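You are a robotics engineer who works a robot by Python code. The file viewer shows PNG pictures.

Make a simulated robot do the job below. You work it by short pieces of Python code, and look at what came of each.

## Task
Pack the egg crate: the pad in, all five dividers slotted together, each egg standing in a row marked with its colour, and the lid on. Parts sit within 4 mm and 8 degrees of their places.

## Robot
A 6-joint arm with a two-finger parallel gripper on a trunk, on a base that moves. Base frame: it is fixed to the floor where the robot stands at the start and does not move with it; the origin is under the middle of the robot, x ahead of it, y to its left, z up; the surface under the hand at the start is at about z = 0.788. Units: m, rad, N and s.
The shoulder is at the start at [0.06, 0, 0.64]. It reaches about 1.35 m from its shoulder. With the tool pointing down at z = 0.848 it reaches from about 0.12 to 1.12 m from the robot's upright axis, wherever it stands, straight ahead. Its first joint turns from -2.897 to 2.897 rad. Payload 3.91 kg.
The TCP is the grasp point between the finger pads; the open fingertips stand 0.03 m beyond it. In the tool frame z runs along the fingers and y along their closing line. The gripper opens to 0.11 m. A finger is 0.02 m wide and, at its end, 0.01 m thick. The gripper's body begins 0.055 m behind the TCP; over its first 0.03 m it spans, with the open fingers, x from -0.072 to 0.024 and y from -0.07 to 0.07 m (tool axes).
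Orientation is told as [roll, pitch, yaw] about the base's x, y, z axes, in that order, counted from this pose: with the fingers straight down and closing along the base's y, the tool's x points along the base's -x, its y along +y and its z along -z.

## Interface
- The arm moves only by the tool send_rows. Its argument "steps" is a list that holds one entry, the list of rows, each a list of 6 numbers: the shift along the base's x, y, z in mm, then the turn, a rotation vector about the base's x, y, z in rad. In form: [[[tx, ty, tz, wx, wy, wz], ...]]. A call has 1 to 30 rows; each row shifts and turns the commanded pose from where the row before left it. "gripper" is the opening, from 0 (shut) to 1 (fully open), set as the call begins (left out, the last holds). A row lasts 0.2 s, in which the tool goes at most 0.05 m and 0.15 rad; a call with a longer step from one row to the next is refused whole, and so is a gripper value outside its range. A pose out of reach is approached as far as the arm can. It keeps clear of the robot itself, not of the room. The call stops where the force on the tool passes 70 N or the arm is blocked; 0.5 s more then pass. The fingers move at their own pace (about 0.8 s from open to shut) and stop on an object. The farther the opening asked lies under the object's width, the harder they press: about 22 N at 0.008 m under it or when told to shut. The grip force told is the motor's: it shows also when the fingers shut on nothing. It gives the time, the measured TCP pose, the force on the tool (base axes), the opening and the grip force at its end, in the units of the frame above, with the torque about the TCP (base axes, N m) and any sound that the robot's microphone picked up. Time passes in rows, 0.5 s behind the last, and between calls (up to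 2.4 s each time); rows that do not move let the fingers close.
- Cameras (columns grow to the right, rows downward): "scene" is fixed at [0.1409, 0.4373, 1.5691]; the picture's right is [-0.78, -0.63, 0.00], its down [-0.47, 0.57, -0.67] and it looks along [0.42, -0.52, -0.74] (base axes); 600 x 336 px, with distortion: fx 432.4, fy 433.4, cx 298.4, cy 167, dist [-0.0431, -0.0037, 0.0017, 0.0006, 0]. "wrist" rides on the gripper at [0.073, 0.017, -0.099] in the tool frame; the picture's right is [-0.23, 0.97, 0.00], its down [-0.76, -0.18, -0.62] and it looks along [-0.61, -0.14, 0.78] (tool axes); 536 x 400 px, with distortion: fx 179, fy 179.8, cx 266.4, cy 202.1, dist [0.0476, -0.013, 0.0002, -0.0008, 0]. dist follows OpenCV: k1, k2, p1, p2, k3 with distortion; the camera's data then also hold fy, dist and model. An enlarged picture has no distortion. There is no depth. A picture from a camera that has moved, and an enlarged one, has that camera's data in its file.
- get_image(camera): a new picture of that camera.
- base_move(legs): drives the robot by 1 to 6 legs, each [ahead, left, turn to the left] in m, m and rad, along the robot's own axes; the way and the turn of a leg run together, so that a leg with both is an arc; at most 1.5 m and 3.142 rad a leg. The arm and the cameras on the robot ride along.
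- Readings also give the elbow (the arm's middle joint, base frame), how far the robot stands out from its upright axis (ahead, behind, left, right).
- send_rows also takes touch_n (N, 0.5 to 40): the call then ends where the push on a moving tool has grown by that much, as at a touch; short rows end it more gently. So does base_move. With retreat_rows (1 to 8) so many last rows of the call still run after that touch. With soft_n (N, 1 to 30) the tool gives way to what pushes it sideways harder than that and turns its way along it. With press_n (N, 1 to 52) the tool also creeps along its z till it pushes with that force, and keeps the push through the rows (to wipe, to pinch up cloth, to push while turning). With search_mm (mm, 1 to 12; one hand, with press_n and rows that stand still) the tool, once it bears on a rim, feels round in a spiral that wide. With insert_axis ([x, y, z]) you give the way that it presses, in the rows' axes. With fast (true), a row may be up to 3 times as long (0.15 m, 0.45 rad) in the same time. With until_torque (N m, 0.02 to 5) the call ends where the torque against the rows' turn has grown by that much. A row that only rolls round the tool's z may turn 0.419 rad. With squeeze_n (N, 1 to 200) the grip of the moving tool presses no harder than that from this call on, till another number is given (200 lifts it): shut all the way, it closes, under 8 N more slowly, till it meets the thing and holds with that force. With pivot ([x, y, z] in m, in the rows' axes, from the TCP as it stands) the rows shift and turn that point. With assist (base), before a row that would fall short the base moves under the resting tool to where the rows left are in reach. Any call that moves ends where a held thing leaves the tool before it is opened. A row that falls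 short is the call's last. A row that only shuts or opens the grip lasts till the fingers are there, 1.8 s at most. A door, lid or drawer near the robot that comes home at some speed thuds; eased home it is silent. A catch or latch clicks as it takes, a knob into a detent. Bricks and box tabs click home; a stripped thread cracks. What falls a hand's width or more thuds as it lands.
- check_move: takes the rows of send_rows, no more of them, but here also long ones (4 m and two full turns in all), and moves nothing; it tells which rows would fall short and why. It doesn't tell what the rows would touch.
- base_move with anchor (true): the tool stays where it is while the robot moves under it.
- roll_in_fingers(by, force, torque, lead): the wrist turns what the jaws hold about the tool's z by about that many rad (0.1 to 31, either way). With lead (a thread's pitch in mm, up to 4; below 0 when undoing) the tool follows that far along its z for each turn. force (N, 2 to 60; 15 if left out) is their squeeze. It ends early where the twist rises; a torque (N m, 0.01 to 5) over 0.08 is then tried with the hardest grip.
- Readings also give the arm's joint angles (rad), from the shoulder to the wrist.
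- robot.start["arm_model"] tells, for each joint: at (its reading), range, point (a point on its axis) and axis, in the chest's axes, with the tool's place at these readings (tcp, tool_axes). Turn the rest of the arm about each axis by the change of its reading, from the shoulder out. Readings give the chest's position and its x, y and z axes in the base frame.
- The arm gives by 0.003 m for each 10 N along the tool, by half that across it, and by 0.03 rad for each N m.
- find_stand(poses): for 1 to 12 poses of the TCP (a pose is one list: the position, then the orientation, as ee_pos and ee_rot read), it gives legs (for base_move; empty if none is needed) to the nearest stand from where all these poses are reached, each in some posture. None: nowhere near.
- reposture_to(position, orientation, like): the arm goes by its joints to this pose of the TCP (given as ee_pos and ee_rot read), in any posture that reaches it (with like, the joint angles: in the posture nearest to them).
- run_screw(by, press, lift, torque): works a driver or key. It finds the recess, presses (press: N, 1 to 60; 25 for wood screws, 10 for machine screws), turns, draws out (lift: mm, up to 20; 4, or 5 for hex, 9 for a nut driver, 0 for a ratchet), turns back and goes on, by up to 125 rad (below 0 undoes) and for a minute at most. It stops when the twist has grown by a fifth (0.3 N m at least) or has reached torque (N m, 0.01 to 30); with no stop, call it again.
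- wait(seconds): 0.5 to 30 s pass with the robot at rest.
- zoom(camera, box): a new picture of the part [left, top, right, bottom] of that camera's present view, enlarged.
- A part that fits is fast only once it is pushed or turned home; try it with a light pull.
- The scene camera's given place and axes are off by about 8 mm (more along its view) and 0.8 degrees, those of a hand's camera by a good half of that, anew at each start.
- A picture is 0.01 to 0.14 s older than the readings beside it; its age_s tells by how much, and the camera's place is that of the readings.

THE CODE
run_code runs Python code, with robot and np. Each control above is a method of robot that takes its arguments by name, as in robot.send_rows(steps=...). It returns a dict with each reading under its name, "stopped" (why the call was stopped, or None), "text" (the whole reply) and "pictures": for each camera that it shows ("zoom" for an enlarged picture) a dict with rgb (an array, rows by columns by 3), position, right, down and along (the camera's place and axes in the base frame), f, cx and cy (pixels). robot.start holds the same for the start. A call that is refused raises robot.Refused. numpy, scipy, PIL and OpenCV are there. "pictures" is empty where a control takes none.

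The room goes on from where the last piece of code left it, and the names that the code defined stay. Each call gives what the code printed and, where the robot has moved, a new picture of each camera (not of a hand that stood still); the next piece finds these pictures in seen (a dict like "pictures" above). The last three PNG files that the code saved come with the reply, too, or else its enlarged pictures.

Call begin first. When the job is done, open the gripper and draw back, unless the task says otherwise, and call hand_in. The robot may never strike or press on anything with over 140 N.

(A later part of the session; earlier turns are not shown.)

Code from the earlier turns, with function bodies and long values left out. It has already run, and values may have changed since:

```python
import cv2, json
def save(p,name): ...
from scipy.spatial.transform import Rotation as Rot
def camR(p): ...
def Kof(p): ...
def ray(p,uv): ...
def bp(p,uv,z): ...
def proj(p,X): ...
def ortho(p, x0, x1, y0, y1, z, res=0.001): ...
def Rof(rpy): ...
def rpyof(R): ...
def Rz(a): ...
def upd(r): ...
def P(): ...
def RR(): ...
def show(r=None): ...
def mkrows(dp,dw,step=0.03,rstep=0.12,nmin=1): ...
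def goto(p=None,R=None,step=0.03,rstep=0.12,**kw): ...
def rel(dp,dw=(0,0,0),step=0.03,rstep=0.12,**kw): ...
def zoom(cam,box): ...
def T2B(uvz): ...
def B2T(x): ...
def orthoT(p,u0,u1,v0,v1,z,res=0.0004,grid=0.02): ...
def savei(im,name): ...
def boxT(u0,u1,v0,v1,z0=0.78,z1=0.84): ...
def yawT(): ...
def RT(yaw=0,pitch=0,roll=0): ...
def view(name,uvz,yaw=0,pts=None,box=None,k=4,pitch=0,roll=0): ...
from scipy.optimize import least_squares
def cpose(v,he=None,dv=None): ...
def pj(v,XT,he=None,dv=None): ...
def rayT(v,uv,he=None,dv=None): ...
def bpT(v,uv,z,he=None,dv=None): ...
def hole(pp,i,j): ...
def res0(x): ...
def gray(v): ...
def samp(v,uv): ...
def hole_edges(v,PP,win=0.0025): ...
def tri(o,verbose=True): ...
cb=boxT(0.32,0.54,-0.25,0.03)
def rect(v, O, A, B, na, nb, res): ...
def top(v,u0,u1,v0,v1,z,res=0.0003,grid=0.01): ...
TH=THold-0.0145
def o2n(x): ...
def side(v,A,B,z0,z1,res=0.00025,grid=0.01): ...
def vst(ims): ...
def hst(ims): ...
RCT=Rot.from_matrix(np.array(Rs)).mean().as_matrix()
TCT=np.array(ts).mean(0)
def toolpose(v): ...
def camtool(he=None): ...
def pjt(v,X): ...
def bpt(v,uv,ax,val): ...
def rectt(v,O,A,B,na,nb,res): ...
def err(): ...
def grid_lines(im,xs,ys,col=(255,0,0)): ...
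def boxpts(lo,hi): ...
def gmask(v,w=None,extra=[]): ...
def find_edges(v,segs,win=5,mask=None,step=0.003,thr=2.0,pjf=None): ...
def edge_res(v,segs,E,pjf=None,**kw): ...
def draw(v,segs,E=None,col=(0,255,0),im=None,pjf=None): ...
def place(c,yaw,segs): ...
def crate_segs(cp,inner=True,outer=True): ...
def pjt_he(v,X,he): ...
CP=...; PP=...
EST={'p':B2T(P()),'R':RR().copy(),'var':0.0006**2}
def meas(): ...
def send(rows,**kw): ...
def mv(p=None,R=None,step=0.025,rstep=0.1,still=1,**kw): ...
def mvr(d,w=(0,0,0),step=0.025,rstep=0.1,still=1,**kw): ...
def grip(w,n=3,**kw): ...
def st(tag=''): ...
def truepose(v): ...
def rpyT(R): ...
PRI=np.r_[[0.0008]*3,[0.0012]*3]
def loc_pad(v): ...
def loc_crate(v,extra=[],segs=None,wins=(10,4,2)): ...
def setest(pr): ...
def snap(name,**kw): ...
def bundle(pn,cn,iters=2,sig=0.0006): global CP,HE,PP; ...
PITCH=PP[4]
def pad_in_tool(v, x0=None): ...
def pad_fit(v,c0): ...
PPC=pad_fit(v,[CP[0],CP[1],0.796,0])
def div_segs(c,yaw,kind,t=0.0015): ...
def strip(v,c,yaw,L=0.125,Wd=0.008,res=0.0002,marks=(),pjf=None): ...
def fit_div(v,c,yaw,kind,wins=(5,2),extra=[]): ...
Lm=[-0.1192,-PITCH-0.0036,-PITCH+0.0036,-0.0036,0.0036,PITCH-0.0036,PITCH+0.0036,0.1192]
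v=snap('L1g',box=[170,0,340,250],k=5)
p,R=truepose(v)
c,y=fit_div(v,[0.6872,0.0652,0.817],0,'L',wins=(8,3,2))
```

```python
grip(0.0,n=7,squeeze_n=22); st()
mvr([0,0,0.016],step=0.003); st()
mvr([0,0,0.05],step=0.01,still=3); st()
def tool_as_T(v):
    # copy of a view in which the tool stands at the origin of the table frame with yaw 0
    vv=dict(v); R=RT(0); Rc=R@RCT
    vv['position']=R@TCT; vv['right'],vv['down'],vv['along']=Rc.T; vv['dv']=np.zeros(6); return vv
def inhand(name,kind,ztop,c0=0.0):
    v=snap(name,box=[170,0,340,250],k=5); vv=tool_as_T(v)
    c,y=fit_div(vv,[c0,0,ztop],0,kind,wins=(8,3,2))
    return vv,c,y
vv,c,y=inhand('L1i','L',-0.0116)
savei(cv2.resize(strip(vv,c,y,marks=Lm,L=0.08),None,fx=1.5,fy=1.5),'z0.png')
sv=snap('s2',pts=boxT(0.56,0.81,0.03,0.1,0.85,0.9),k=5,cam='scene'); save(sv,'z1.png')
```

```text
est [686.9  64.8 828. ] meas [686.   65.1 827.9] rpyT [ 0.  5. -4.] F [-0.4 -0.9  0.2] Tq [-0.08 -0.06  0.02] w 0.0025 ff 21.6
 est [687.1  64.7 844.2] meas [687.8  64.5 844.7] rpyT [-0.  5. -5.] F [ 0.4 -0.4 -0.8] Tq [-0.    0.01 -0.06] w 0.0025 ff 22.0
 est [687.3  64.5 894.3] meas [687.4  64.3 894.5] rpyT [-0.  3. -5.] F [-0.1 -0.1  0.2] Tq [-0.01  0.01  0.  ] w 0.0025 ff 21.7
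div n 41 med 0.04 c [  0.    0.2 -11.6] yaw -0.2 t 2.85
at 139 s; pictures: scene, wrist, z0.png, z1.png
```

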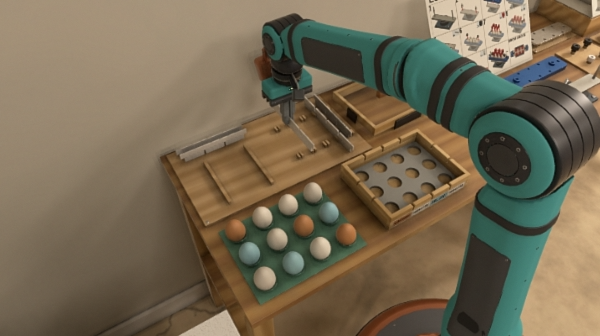

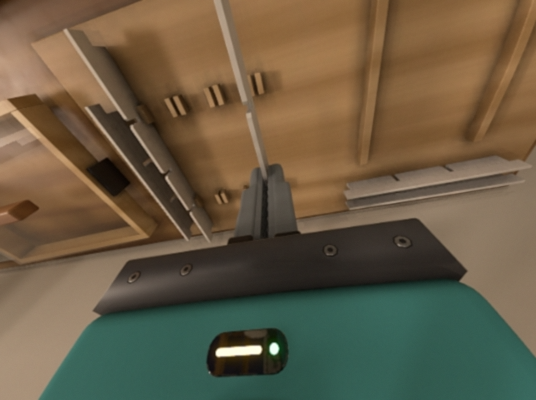

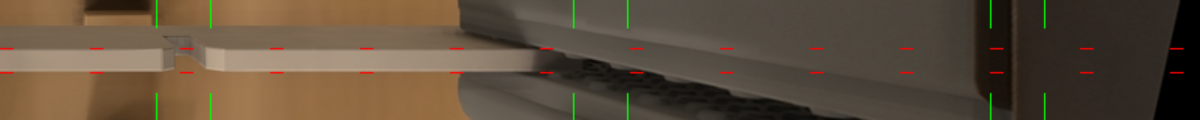

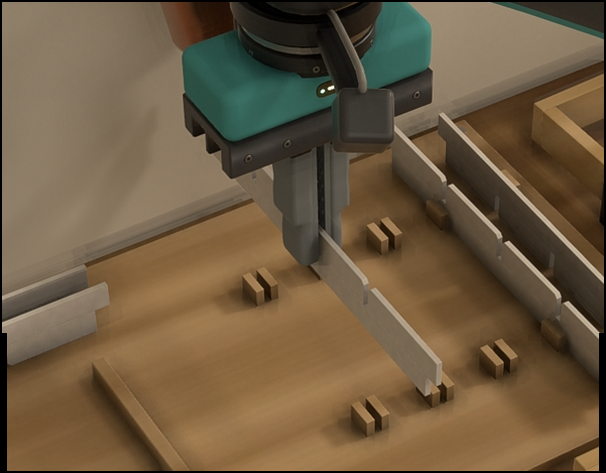

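```python
mvr([-0.03,0,0.02],step=0.015)
mv([0.55,-0.02,0.92],RT(-45),step=0.025)
def cell(a,b,z=0): return np.array(CP[:3])*[1,1,0]+Rz(CP[3])@np.array([a*PITCH,b*PITCH,0])+[0,0,z]
def target(cpos,yawdeg,off,dyaw,z,pitch=0.0):
    R=Rz(TH+np.radians(yawdeg)+CP[3]-dyaw)@Rof([0,pitch,0])
    p=cpos-Rz(np.radians(yawdeg))@np.array([off[0],off[1],0]); p[2]=z
    return p,R
pT,RTg=target(cell(0.5,0),-90,(0.0011,0.0002),-0.0002,0.90,0.003)
mv(pT,RTg); pT[2]=0.872; mv(pT,RTg,step=0.01,still=3); st()
DIVBOX=[((-0.125,-0.003,0.010),(0.125,0.003,0.043))]
def check(name,box=[20,0,520,250],k=3,wins=(10,4,2)):
    v=snap(name,box=box,k=k); setest(loc_crate(v,extra=DIVBOX,wins=wins))
    e=np.r_[(EST['p']-pT)*1000,B2T(Rot.from_matrix(EST['R']@RTg.T).as_rotvec())*1000]; print('err',e.round(1))
    return v
v=check('a1'); savei(draw(v,crate_segs(CP),v['E']),'z0.png')
```

```text
est [ 463.5 -107.9  870.7] meas [ 464.2 -107.2  869.7] rpyT [   -2.     6. -1568.] F [ 0.5  0.4 -0.4] Tq [ 0.02  0.01 -0.01] w 0.0025 ff 22.0
loc_crate n 191 med px 0.18 dv [ 0.6  0.5 -1.2 -1.2  0.1 -0.2]
true [ 464.2 -107.6  870.6] [   -2.1     3.3 -1568. ]
err [ 1.5  1.1 -1.4  0.3  2.1  2.9]
at 146 s; pictures: scene, wrist, z0.png
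```

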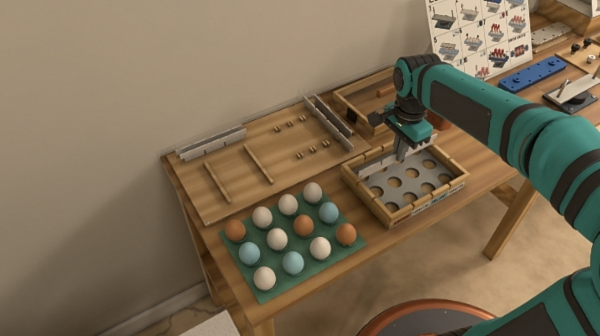

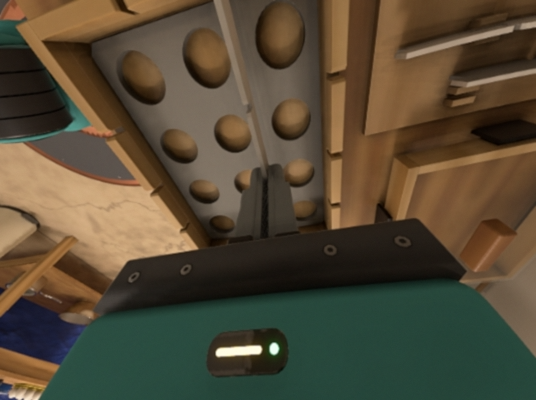

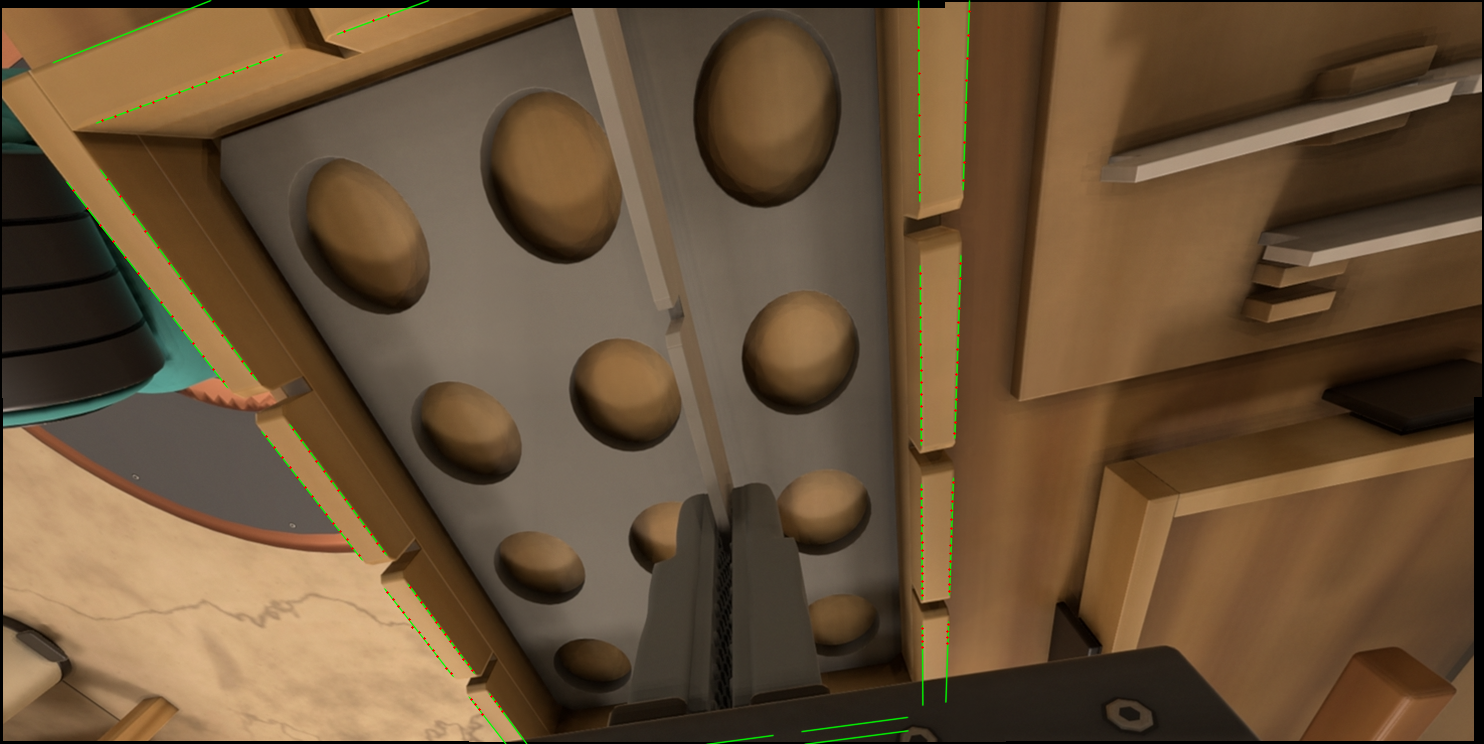

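```python
def hole_edges2(v,pp,win=0.0025,m=None):
    out=[]; H,W=v['rgb'].shape[:2]
    rs=np.arange(pp[6]+win+0.001,pp[6]-win,-0.0001)
    for i in range(3):
        for j in range(4):
            c=hole(pp,i,j)
            for a in np.arange(0,2*np.pi,np.pi/12):
                d=np.array([np.cos(a),np.sin(a),0]); uv=pj(v,c+np.outer(rs,d))
                if uv.min()<12 or uv[:,0].max()>W-12 or uv[:,1].max()>H-12: continue
                if m is not None and (m[int(uv[0,1]),int(uv[0,0])] or m[int(uv[-1,1]),int(uv[-1,0])]): continue
                col=samp(v,uv); b=col[:,2]; ref=col[:8].mean(0)
                if b[:8].std()>1.5 or not(1.0<ref[0]/ref[2]<1.45) or ref[2]<35: continue
                g=-np.gradient(b); k=np.where(b<ref[2]-6)[0]
                if len(k)==0: continue
                k=k[0]; seg=slice(max(k-3,1),min(k+8,len(b)-1))
                if seg.stop<=seg.start: continue
                km=seg.start+np.argmax(g[seg]); lo,hi=max(km-3,0),min(km+4,len(b)); w=np.clip(g[lo:hi],0,None)
                if w.sum()<5: continue
                kk=(w*np.arange(lo,hi)).sum()/w.sum()
                out.append((i,j,*pj(v,c+d*(rs[0]-kk*0.0001))[0]))
    return np.array(out).reshape(-1,4)
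def loc_both(v,extra=[],wins=(10,4,2),hw=(0.003,0.0015,0.001),quiet=False,use_holes=True):
    v['dv']=np.zeros(6); m=gmask(v,extra=extra); segs=crate_segs(CP)
    HC=np.array([[hole(PPC,i,j) for j in range(4)] for i in range(3)])
    for win,h in zip(wins,hw):
        E=find_edges(v,segs,win=win,mask=m); e=hole_edges2(v,PPC,h,m) if use_holes else np.zeros((0,4))
        def f(dv):
            o=[edge_res(v,segs,E,dv=dv)/1.2]
            if len(e): o.append((np.linalg.norm(bpT(v,e[:,2:],PPC[2],None,dv)-HC[e[:,0].astype(int),e[:,1].astype(int)],axis=1)-PPC[6])/0.0003)
            return np.concatenate(o+[dv/PRI])
        s=least_squares(f,v['dv'],x_scale=0.001,loss='cauchy'); v['dv']=s.x
    v['E']=E; v['Eh']=e
    if not quiet: print('loc n',len(E),len(e),'med',np.median(np.abs(s.fun[:len(E)])).round(2),np.median(np.abs(s.fun[len(E):-6])).round(2) if len(e) else '','dv',(s.x*1000).round(1))
    return truepose(v)
def check(name,box=[20,0,400,250],k=3,extra=None):
    v=snap(name,box=box,k=k); pr=loc_both(v,extra=DIVBOX if extra is None else extra)
    EST['p']=pr[0].copy(); EST['R']=pr[1].copy(); EST['var']=0.0002**2
    v['err']=np.r_[(EST['p']-pT)*1000,B2T(Rot.from_matrix(EST['R']@RTg.T).as_rotvec())*1000]; print('   z',round(EST['p'][2]*1000,1),'err',v['err'].round(1))
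    return v
v=check('a1')
pT[2]=0.870
for i in range(2):
    mv(pT,RTg,still=3); v=check('a1')
```

```text
loc n 193 171 med 0.18 0.26 dv [ 0.3  0.3 -1.  -2.  -1.  -1.1]
   z 870.8 err [ 1.4  0.9 -1.2 -0.1  0.9  2.1]
loc n 193 171 med 0.21 0.27 dv [ 0.1 -0.3  0.1 -0.9 -0.7 -0.2]
   z 870.8 err [-0.5  0.2  0.8 -0.2  1.1 -6.5]
loc n 191 171 med 0.2 0.28 dv [ 0.8  0.  -0.2 -2.2 -0.3  0.6]
   z 869.7 err [ 0.5  0.1 -0.3  0.1  2.1  2.2]
at 148 s; pictures: scene, wrist, 461_zoom.png, 462_zoom.png, 463_zoom.png
```

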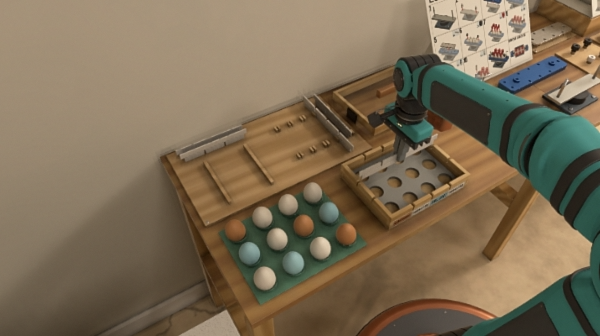

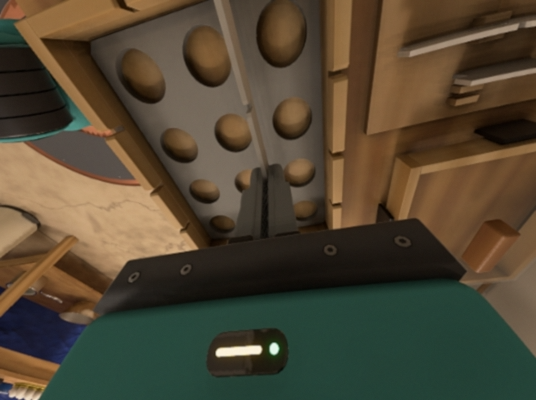

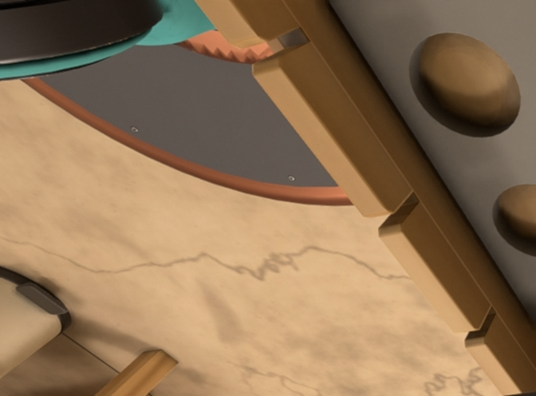

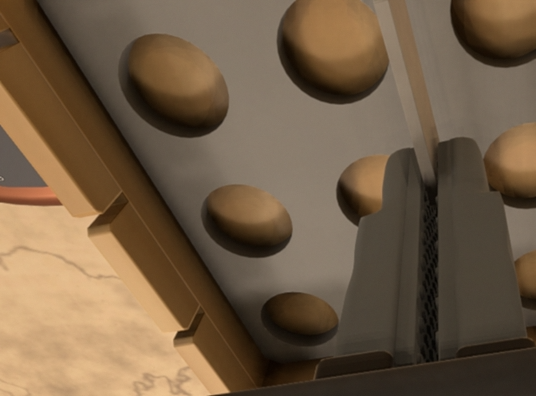

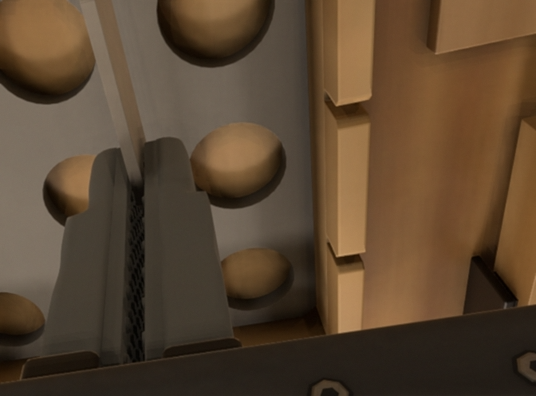

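```python
pT[2]=0.8545
mv(pT,None,step=0.0015,touch_n=2.5); st(); v=check('a2')
def sview(name,pts,k=6):
    return snap(name,pts=T2B(pts),k=k,cam='scene',margin=3)
a=sview('s3',[[0.45,0.0,0.81],[0.475,0.02,0.85]]); b=sview('s4',[[0.45,-0.21,0.81],[0.475,-0.24,0.85]])
savei(hst([a['rgb'],b['rgb']]),'z0.png')
```

```text
est [ 462.8 -109.1  854.5] meas [ 463.4 -111.2  854.2] rpyT [   -2.     7. -1567.] F [-0.2  0.3 -0.3] Tq [-0.03 -0.02  0.02] w 0.0025 ff 22.3
loc n 167 164 med 0.21 0.29 dv [-0.1  0.2  0.5 -1.4 -0.2 -1.2]
   z 855.2 err [-0.3 -1.1  0.7  0.2  1.7  2.1]
at 150 s; pictures: scene, wrist, z0.png
```

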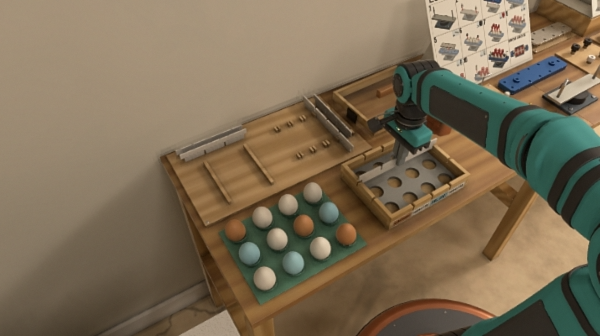

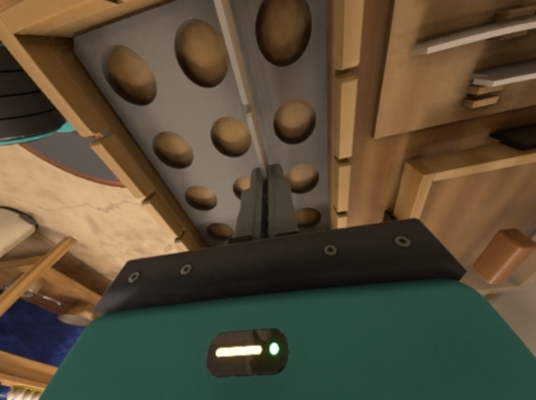

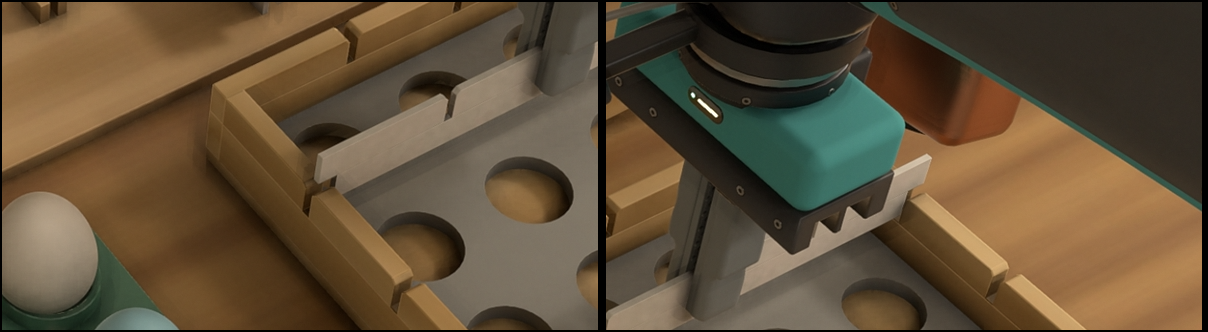

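```python
mvr([0.0001,0.0006,-0.0005],still=2); v=check('a2')
pT[2]=0.8415
mvr([0,0,pT[2]-EST['p'][2]],step=0.001,touch_n=3); st(); v=check('a3')
```

```text
loc n 165 166 med 0.2 0.31 dv [ 0.8  0.7 -0.  -2.5 -1.8 -1.9]
   z 853.9 err [-0.2 -0.7 -0.6  0.   2.3  2. ]
 est [ 462.6 -109.6  841.3] meas [ 463.1 -110.3  839.8] rpyT [   -2.     7. -1567.] F [0.1 0.3 0. ] Tq [-0.01 -0.    0.04] w 0.0025 ff 21.9
loc n 139 151 med 0.27 0.22 dv [ 1.1  0.1 -0.8 -2.1 -3.2 -2.4]
   z 840.9 err [-0.1 -0.7 -0.6  0.3  1.6  2.8]
at 154 s; pictures: scene, wrist, 491_zoom.png, 492_zoom.png, 493_zoom.png
```

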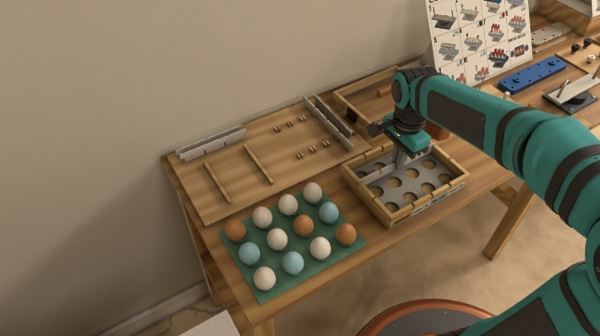

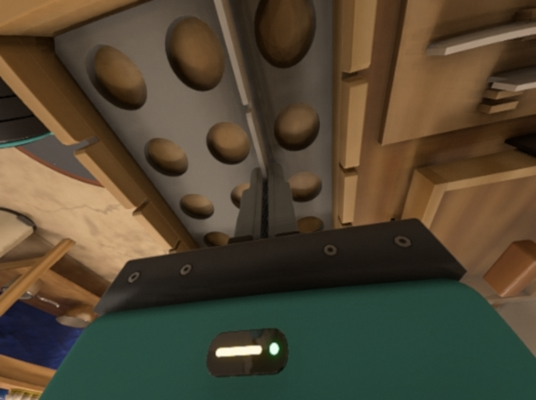

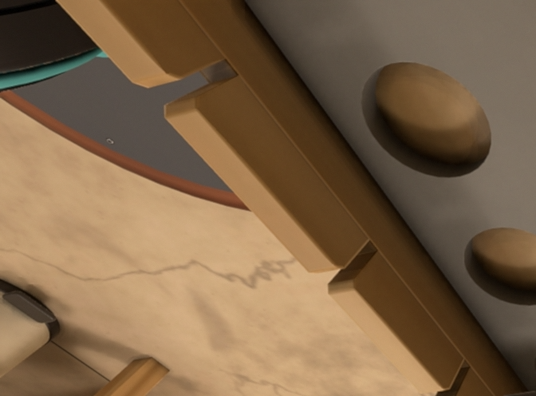

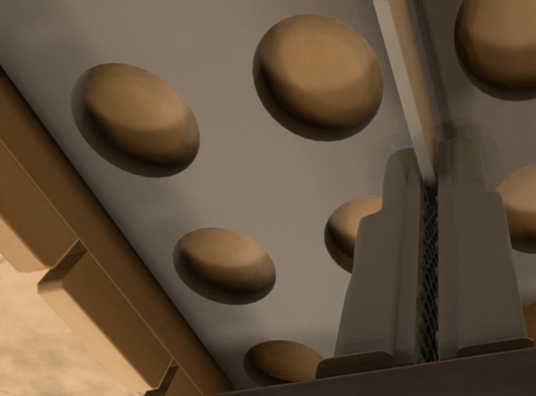

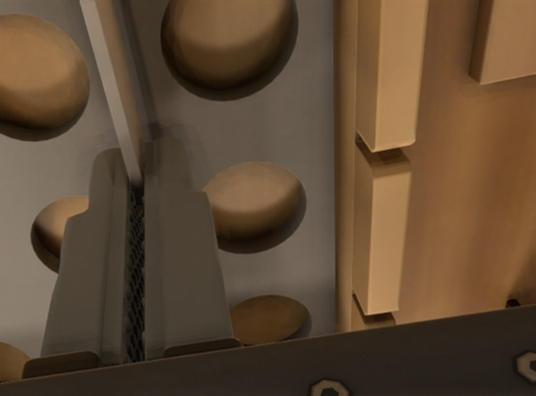

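```python
mvr([0,0.0006,-0.0055],step=0.0007,touch_n=3); st(); v=check('a4')
grip(0.018,n=4); st()
mvr([0,0,0.025],step=0.005); mvr([0,0.02,0.07],step=0.02,still=2)
v=snap('k2',pts=cb,k=4); setest(loc_both(v))
c,y=fit_div(v,cell(0.5,0,CP[2]),-np.pi/2,'L'); print((c-cell(0.5,0,CP[2]))*1000)
savei(vst([strip(v,cell(0.5,0,CP[2]),-np.pi/2,marks=Lm)]),'z0.png'); save(v,'z1.png')
```

```text
est [ 462.6 -109.   835.3] meas [ 462.9 -109.7  834.3] rpyT [   -2.     5. -1567.] F [ 0.1 -0.5  1.4] Tq [-0.1  -0.08  0.01] w 0.0025 ff 22.4
loc n 129 149 med 0.24 0.21 dv [ 0.8  0.1 -0.7 -0.6 -0.9  0.8]
   z 836.5 err [-0.3  0.3 -5.  -0.7  2.3  2.2]
 est [ 462.4 -108.5  836.5] meas [ 462.2 -108.1  835.3] rpyT [    4.    -3. -1566.] F [-0.   0.1  0.2] Tq [0.01 0.01 0.01] w 0.0185 ff 0.1
loc n 282 192 med 0.15 0.25 dv [ 1.   0.2 -0.4 -2.3  0.1 -0.5]
true [463.  -87.9 928.8] [    3.5    -3.3 -1568.2]
div n 73 med 0.02 c [ 462.7 -109.8  826.1] yaw -1568.9 t 3.01
[-0.1499  0.      0.    ]
at 160 s; pictures: scene, wrist, z0.png, z1.png
```

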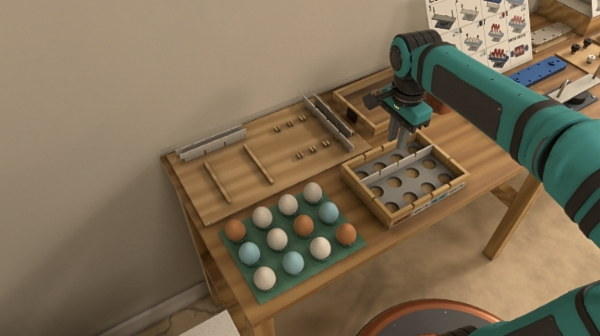

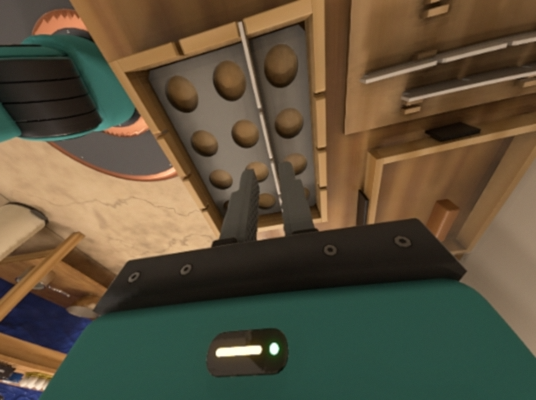

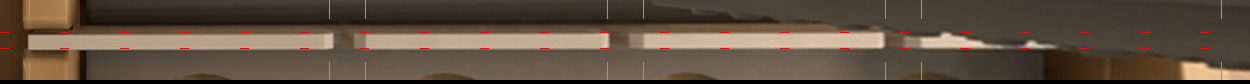

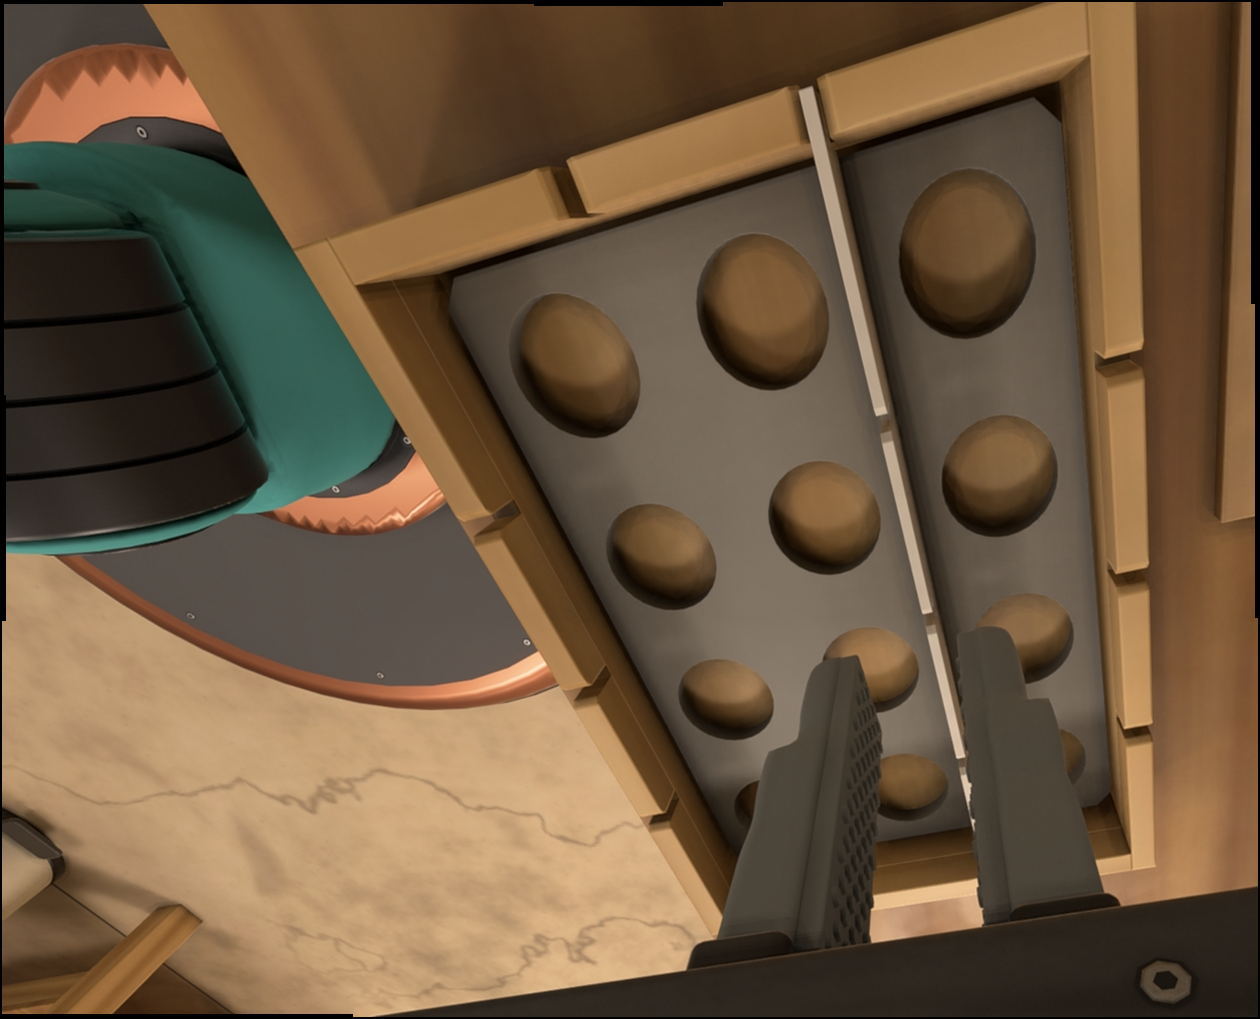

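```python
mv([0.60,-0.054,0.93],RT(0),gripper=0.014/0.11)
mv([0.686,-0.0542,0.870],None,step=0.015,still=3); st()
v=snap('L2h',box=[150,0,380,250],k=5); setest(truepose(v))
c,y=fit_div(v,[0.6872,-0.0542,0.817],0,'L',wins=(8,3,2))
c1,y1=fit_div(v,[0.705,-0.0821,0.817],-0.02,'S',wins=(8,3,2))
savei(vst([strip(v,c,y,marks=Lm),strip(v,c1,y1,marks=[-0.0915,0.0915])]),'z0.png')
```

```text
est [683.7 -54.3 868.7] meas [682.9 -54.4 868.3] rpyT [-2. 13. -2.] F [ 0.5 -0.2  0. ] Tq [-0.01 -0.03  0.  ] w 0.0137 ff 0.1
true [683.3 -54.3 868.3] [-2.  13.2 -2.2]
div n 63 med 0.03 c [687.2 -54.9 817. ] yaw -0.2 t 2.96
div n 43 med 0.02 c [705.  -83.1 817. ] yaw -18.3 t 3.0
at 166 s; pictures: scene, wrist, z0.png
```

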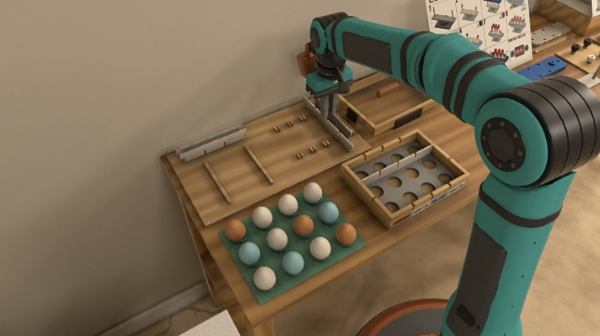

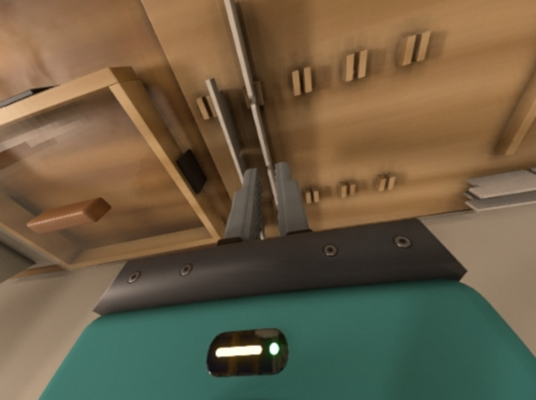

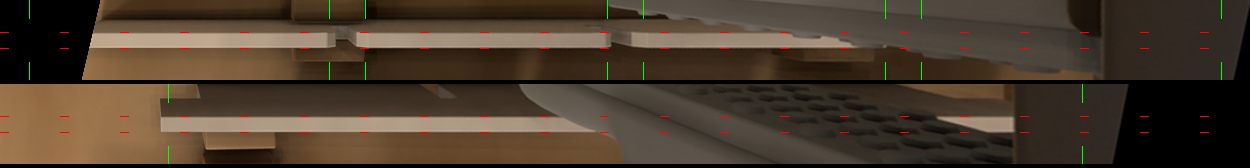

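```python
def rerr(R): return B2T(Rot.from_matrix(EST['R']@R.T).as_rotvec())
def trim(R,tol=0.0035,n=4,gain=0.55):
    for i in range(n):
        e=rerr(R)
        if np.abs(e).max()<tol: break
        e=np.where(np.abs(e)>tol*0.6,e,0)
        mvr([0,0,0],-gain*e,still=2)
    print('trim',(rerr(R)*1000).round(1))
trim(RT(0))
v=snap('L2h',box=[150,0,380,250],k=5); setest(truepose(v))
c,y=fit_div(v,[0.6872,-0.0549,0.817],0,'L',wins=(8,3,2))
mv([0.6868,c[1],0.852],None,step=0.008); st()
mv([0.6868,c[1],0.828],step=0.003,touch_n=3); st()
v=snap('L2g',box=[170,0,340,250],k=5); p,R=truepose(v); print(p,rpyT(R))
c,y=fit_div(v,[0.6872,-0.0549,0.817],0,'L',wins=(8,3,2))
savei(cv2.resize(strip(v,c,y,marks=Lm,L=0.08),None,fx=1.5,fy=1.5),'z0.png')
```

```text
trim [ 0.   3.  -2.3]
true [685.2 -55.4 869.4] [ 1.8  3.9 -2.5]
div n 62 med 0.03 c [687.2 -55.5 817. ] yaw -0.5 t 2.96
 est [686.5 -55.4 852. ] meas [685.1 -55.  852.2] rpyT [ 0. -3. -4.] F [-0.1  0.7 -0.1] Tq [-0.01 -0.   -0.04] w 0.0137 ff 0.1
 est [686.8 -55.5 828.2] meas [686.9 -55.7 828.9] rpyT [ 0. -3. -4.] F [-0.1 -0.  -0.7] Tq [-0.02  0.03  0.02] w 0.0137 ff 0.0
[ 0.6867 -0.0546  0.8284] [ 0.0002 -0.0027 -0.0047]
div n 50 med 0.07 c [687.2 -54.3 817. ] yaw -2.7 t 2.91
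at 172 s; pictures: scene, wrist, z0.png
```

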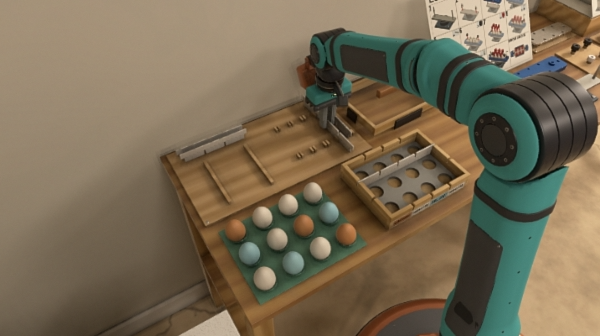

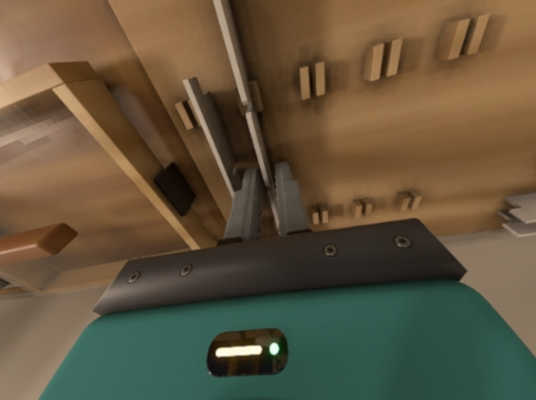

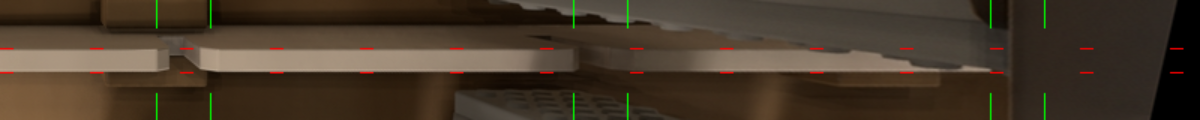

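```python
grip(0.0,n=6,squeeze_n=22); st()
mvr([0,0,0.016],step=0.003); st()
mvr([0,0,0.06],step=0.01,still=3); st()
vv,c,y=inhand('L2i','L',-0.0114)
savei(cv2.resize(strip(vv,c,y,marks=Lm,L=0.08),None,fx=1.5,fy=1.5),'z0.png')
```

```text
est [686.8 -55.5 828.2] meas [685.7 -55.  828.4] rpyT [ 0. -3. -4.] F [ 0.1 -0.3  0.1] Tq [-0.05 -0.04  0.02] w 0.0026 ff 22.2
 est [686.6 -55.  844.5] meas [686.1 -53.7 845.4] rpyT [ 0. -2. -4.] F [-0.1  0.1  0.5] Tq [ 0.   -0.01  0.03] w 0.0026 ff 22.1
 est [687.2 -54.1 904.4] meas [687.7 -53.3 904.2] rpyT [ 0. -2. -4.] F [-0.1  0.   0.3] Tq [-0.02  0.    0.  ] w 0.0026 ff 21.4
div n 41 med 0.05 c [  0.    0.2 -11.4] yaw 0.3 t 2.85
at 177 s; pictures: scene, wrist, z0.png
```

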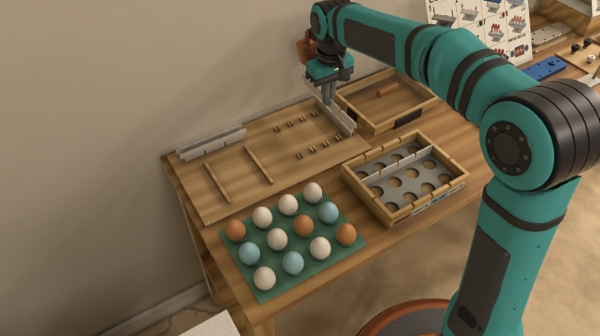

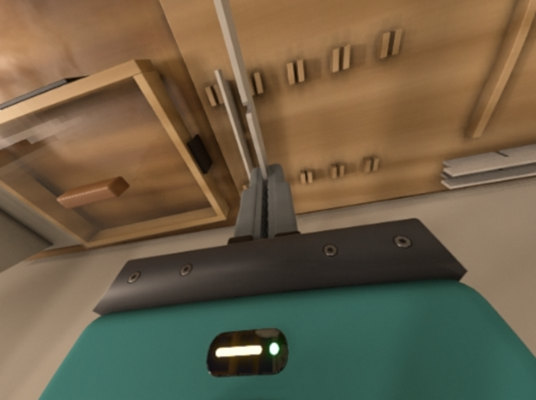

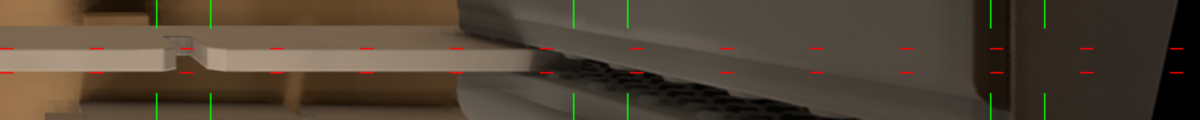

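```python
def servo(name,tol=0.45,rtol=3.5,n=5,ztol=1.2,**kw):
    v=check(name,**kw)
    for i in range(n):
        e=v['err']
        if np.abs(e[:2]).max()<tol and abs(e[2])<ztol and np.abs(e[3:]).max()<rtol: break
        d=-e[:3]/1000*0.75; w=np.where(np.abs(e[3:])>rtol*0.8,-e[3:]/1000*0.4,0)
        mvr(d,w,still=2); v=check(name,**kw)
    return v
mvr([-0.03,0,0.015],step=0.015)
mv([0.52,-0.08,0.92],RT(-45),step=0.025)
pT,RTg=target(cell(-0.5,0),-90,(0.0014,0.0002),0.0,0.90,-0.003)
mv(pT,RTg); trim(RTg); pT[2]=0.871; mv(pT,None,step=0.008,still=3); st()
v=servo('b1'); savei(cv2.resize(draw(v,crate_segs(CP),v['E']),None,fx=0.7,fy=0.7),'z0.png')
```

```text
trim [ 1.   1.  -6.2]
 est [ 407.7 -109.6  870.3] meas [ 408.3 -110.5  869.8] rpyT [   -1.    -2. -1577.] F [-0.   0.1 -0.4] Tq [-0.   -0.02  0.  ] w 0.0026 ff 22.2
loc n 100 156 med 0.19 0.22 dv [ 2.2 -1.  -0.1 -0.5 -0.3 -0.9]
   z 870.0 err [ 1.3 -1.7 -1.  -0.   3.3 -4.5]
loc n 101 157 med 0.22 0.22 dv [ 1.1 -0.   1.4 -0.3 -0.5 -0.2]
   z 871.0 err [ 0.6 -0.4  0.  -0.6  3.2 -4.8]
loc n 98 157 med 0.22 0.24 dv [ 0.3 -0.6 -0.3 -1.9 -0.5 -1.4]
   z 870.4 err [-0.6  0.4 -0.6 -3.8 -0.4  2. ]
loc n 102 157 med 0.21 0.21 dv [ 1.2 -0.3 -0.2 -1.2 -0.2 -1.5]
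   z 871.1 err [-0.1 -0.1  0.1 -3.4  0.3  1.6]
at 190 s; pictures: scene, wrist, z0.png
```

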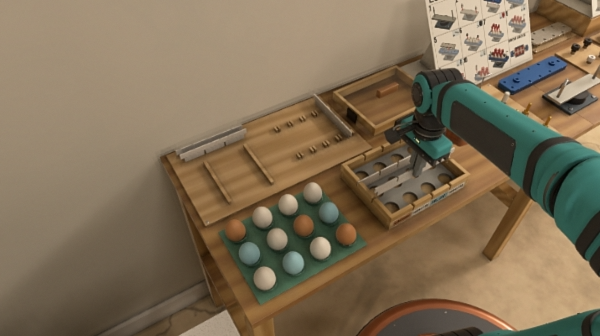

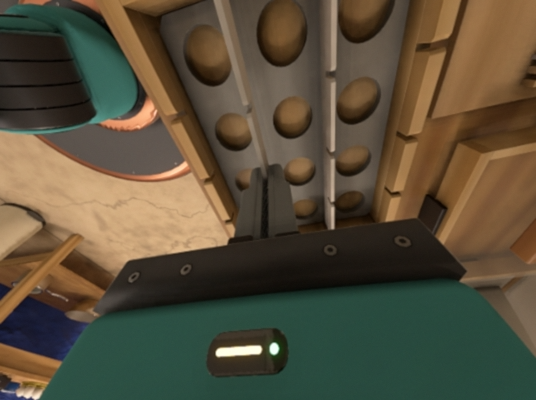

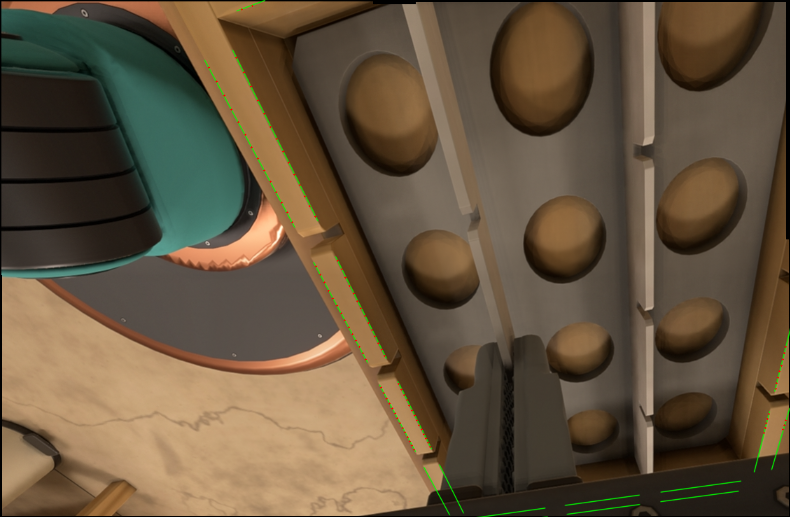

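```python
WB=[60,0,480,250]
pT[2]=0.8545
mvr([0,0,pT[2]-EST['p'][2]],step=0.0015,touch_n=2.5); st(); v=servo('b2',rtol=5,box=WB)
pT[2]=0.8415
r=mvr([0,0,pT[2]-EST['p'][2]],step=0.001,touch_n=3); st(); v=check('b3',box=WB)
a=sview('s3',[[0.395,0.0,0.81],[0.42,0.02,0.85]]); b=sview('s4',[[0.395,-0.21,0.81],[0.42,-0.24,0.85]])
savei(hst([a['rgb'],b['rgb']]),'z0.png')
```

```text
est [ 406.5 -108.6  854.5] meas [ 404.5 -109.   854.4] rpyT [    0.    -6. -1567.] F [ 0.3  0.2 -0.1] Tq [-0.01 -0.01 -0.03] w 0.0026 ff 21.8
loc n 142 163 med 0.29 0.19 dv [ 1.  -0.4 -0.   0.8  0.2  0.3]
   z 855.5 err [-0.7 -0.6  1.  -2.6 -0.5  1.5]
loc n 140 166 med 0.34 0.18 dv [ 0.5  0.2 -0.5  1.7  0.2 -1. ]
   z 853.9 err [-0.1  0.2 -0.6 -2.7 -1.   1.5]
   >> stopped in row 6 the force on the tool changed by as much as was asked; the commanded pose now lies on the row's line, as far along as the tool got
STOP stopped in row 6: the force on the tool changed by as much as was asked; the commanded pose now lies on the row's line, as far along as the tool got
 est [ 408.4 -108.2  849.5] meas [ 408.4 -108.2  849.5] rpyT [    0.    -6. -1567.] F [-0.4  0.6 -0.7] Tq [-0.03  0.01  0.01] w 0.0026 ff 22.2
loc n 140 158 med 0.4 0.28 dv [-0.6 -0.6  0.9 -0.6 -2.9 -0.6]
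   z 849.9 err [ 0.6  0.3  8.4 -2.8 -3.2  1.9]
at 195 s; pictures: scene, wrist, z0.png
```

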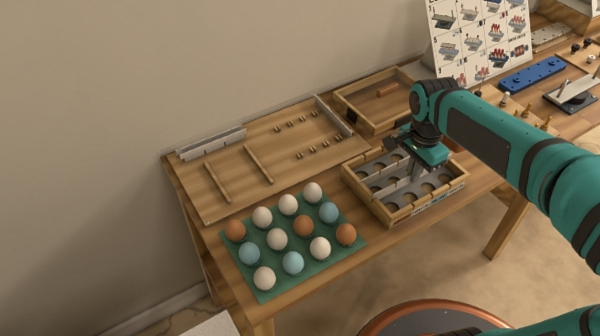

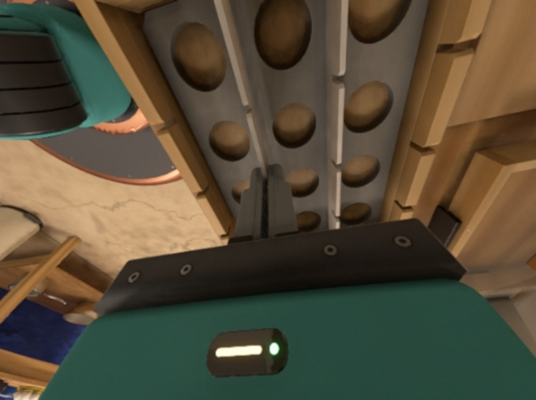

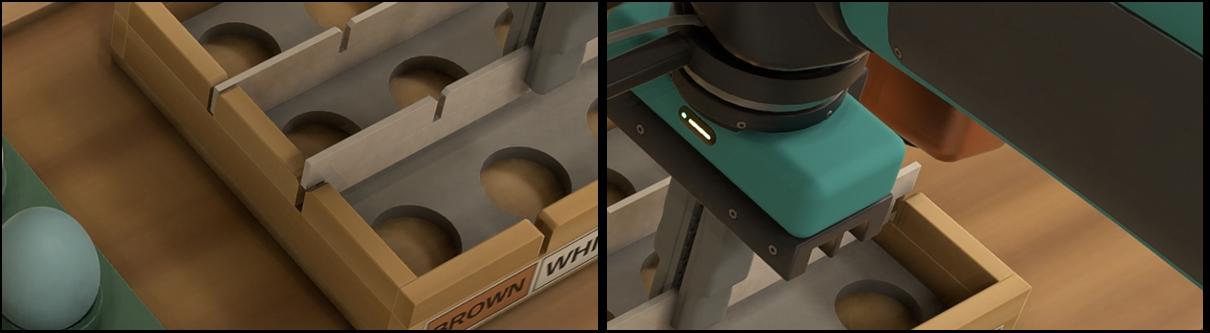

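```python
mvr([-0.0006,0,0.0005],still=2); v=check('b3',box=WB)
r=mvr([0,0,pT[2]-EST['p'][2]],step=0.001,touch_n=4); st(); v=check('b3',box=WB)
savei(cv2.resize(draw(v,crate_segs(CP),v['E']),None,fx=0.8,fy=0.8),'z0.png')
```

```text
loc n 139 158 med 0.42 0.27 dv [ 1.2 -0.8  0.2 -1.7 -3.6  1.3]
   z 849.8 err [ 0.   0.1  8.3 -2.1 -4.3  1.8]
 est [ 407.  -108.5  841.6] meas [ 407.2 -109.6  842.6] rpyT [    0.    -6. -1567.] F [ 0.1 -0.2 -0.4] Tq [-0.02  0.02  0.01] w 0.0026 ff 22.2
loc n 123 139 med 0.23 0.18 dv [-0.6  0.2 -0.2  0.4  0.1 -1. ]
   z 843.5 err [ 0.  -0.4  2.  -2.3 -1.   1.4]
at 198 s; pictures: scene, wrist, z0.png
```

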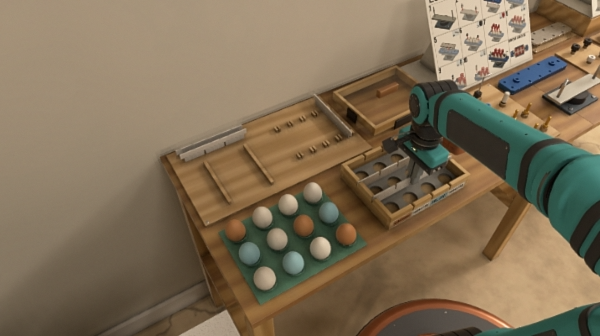

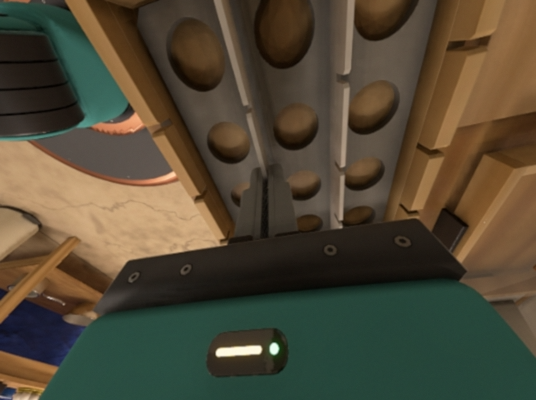

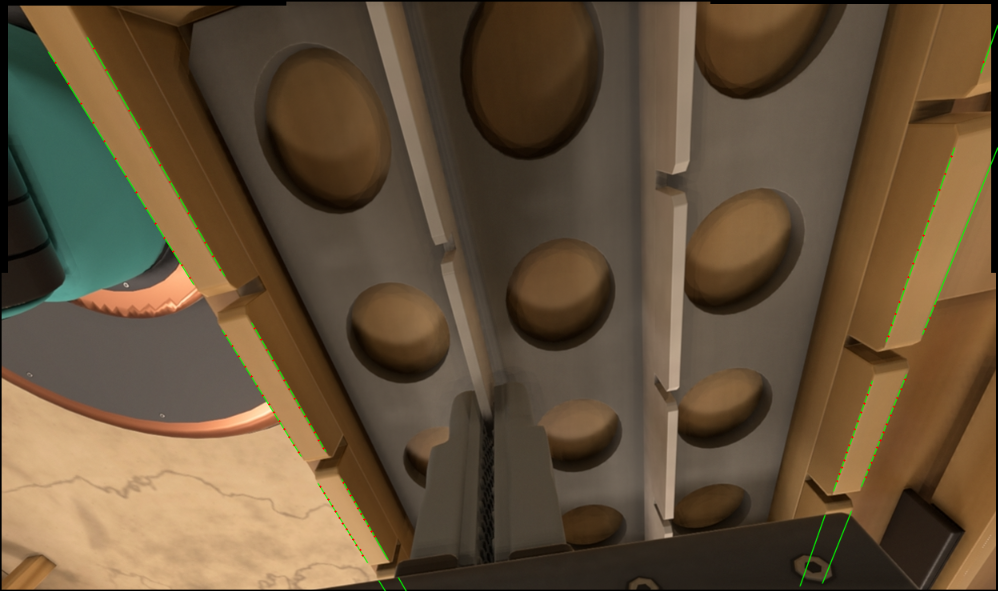

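```python
mvr([0,0.0003,-0.0075],step=0.0007,touch_n=3); st(); v=check('b4',box=WB)
grip(0.018,n=4); st()
mvr([0,0,0.025],step=0.005); mvr([0.025,0.02,0.08],step=0.02,still=2)
v=snap('k3',pts=cb,k=4); setest(loc_both(v)); pad_fit(v,PPC[:4])
ims=[]
for a in (0.5,-0.5):
    c,y=fit_div(v,cell(a,0,CP[2]),-np.pi/2,'L'); print((c-cell(a,0,CP[2]))*1000); ims.append(strip(v,cell(a,0,CP[2]),-np.pi/2,marks=Lm))
savei(vst(ims),'z0.png'); save(v,'z1.png')
```

```text
>> stopped in row 12 the force on the tool changed by as much as was asked; the commanded pose now lies on the row's line, as far along as the tool got
STOP stopped in row 12: the force on the tool changed by as much as was asked; the commanded pose now lies on the row's line, as far along as the tool got
 est [ 406.6 -108.3  836.6] meas [ 406.6 -108.3  836.6] rpyT [    0.    -4. -1567.] F [-0.3 -0.   0.3] Tq [ 0.07 -0.01 -0.03] w 0.0026 ff 21.8
loc n 121 127 med 0.25 0.25 dv [ 0.5 -1.1  0.6 -0.1 -0.1 -0.4]
   z 836.8 err [-0.2  0.5 -4.7 -0.4 -0.6  1.4]
 est [ 406.8 -107.9  836.8] meas [ 407.2 -109.4  836.8] rpyT [    0.    -4. -1567.] F [0.1 0.  0.1] Tq [ 0.   -0.03 -0.01] w 0.0185 ff 0.0
loc n 280 190 med 0.17 0.22 dv [ 0.9  0.2 -0.1 -0.5  0.  -0.4]
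true [431.5 -88.9 940.9] [   -0.9    -5.4 -1569.5]
pad n 171 rel crate [  0.3  -0.4 -29.9   1.8]
div n 70 med 0.04 c [ 462.6 -109.8  826.1] yaw -1568.4 t 3.04
[-0.2738  0.      0.    ]
div n 105 med 0.07 c [ 407.4 -109.8  826.1] yaw -1569.9 t 3.03
[0.2455 0.     0.    ]
at 205 s; pictures: scene, wrist, z0.png, z1.png
```

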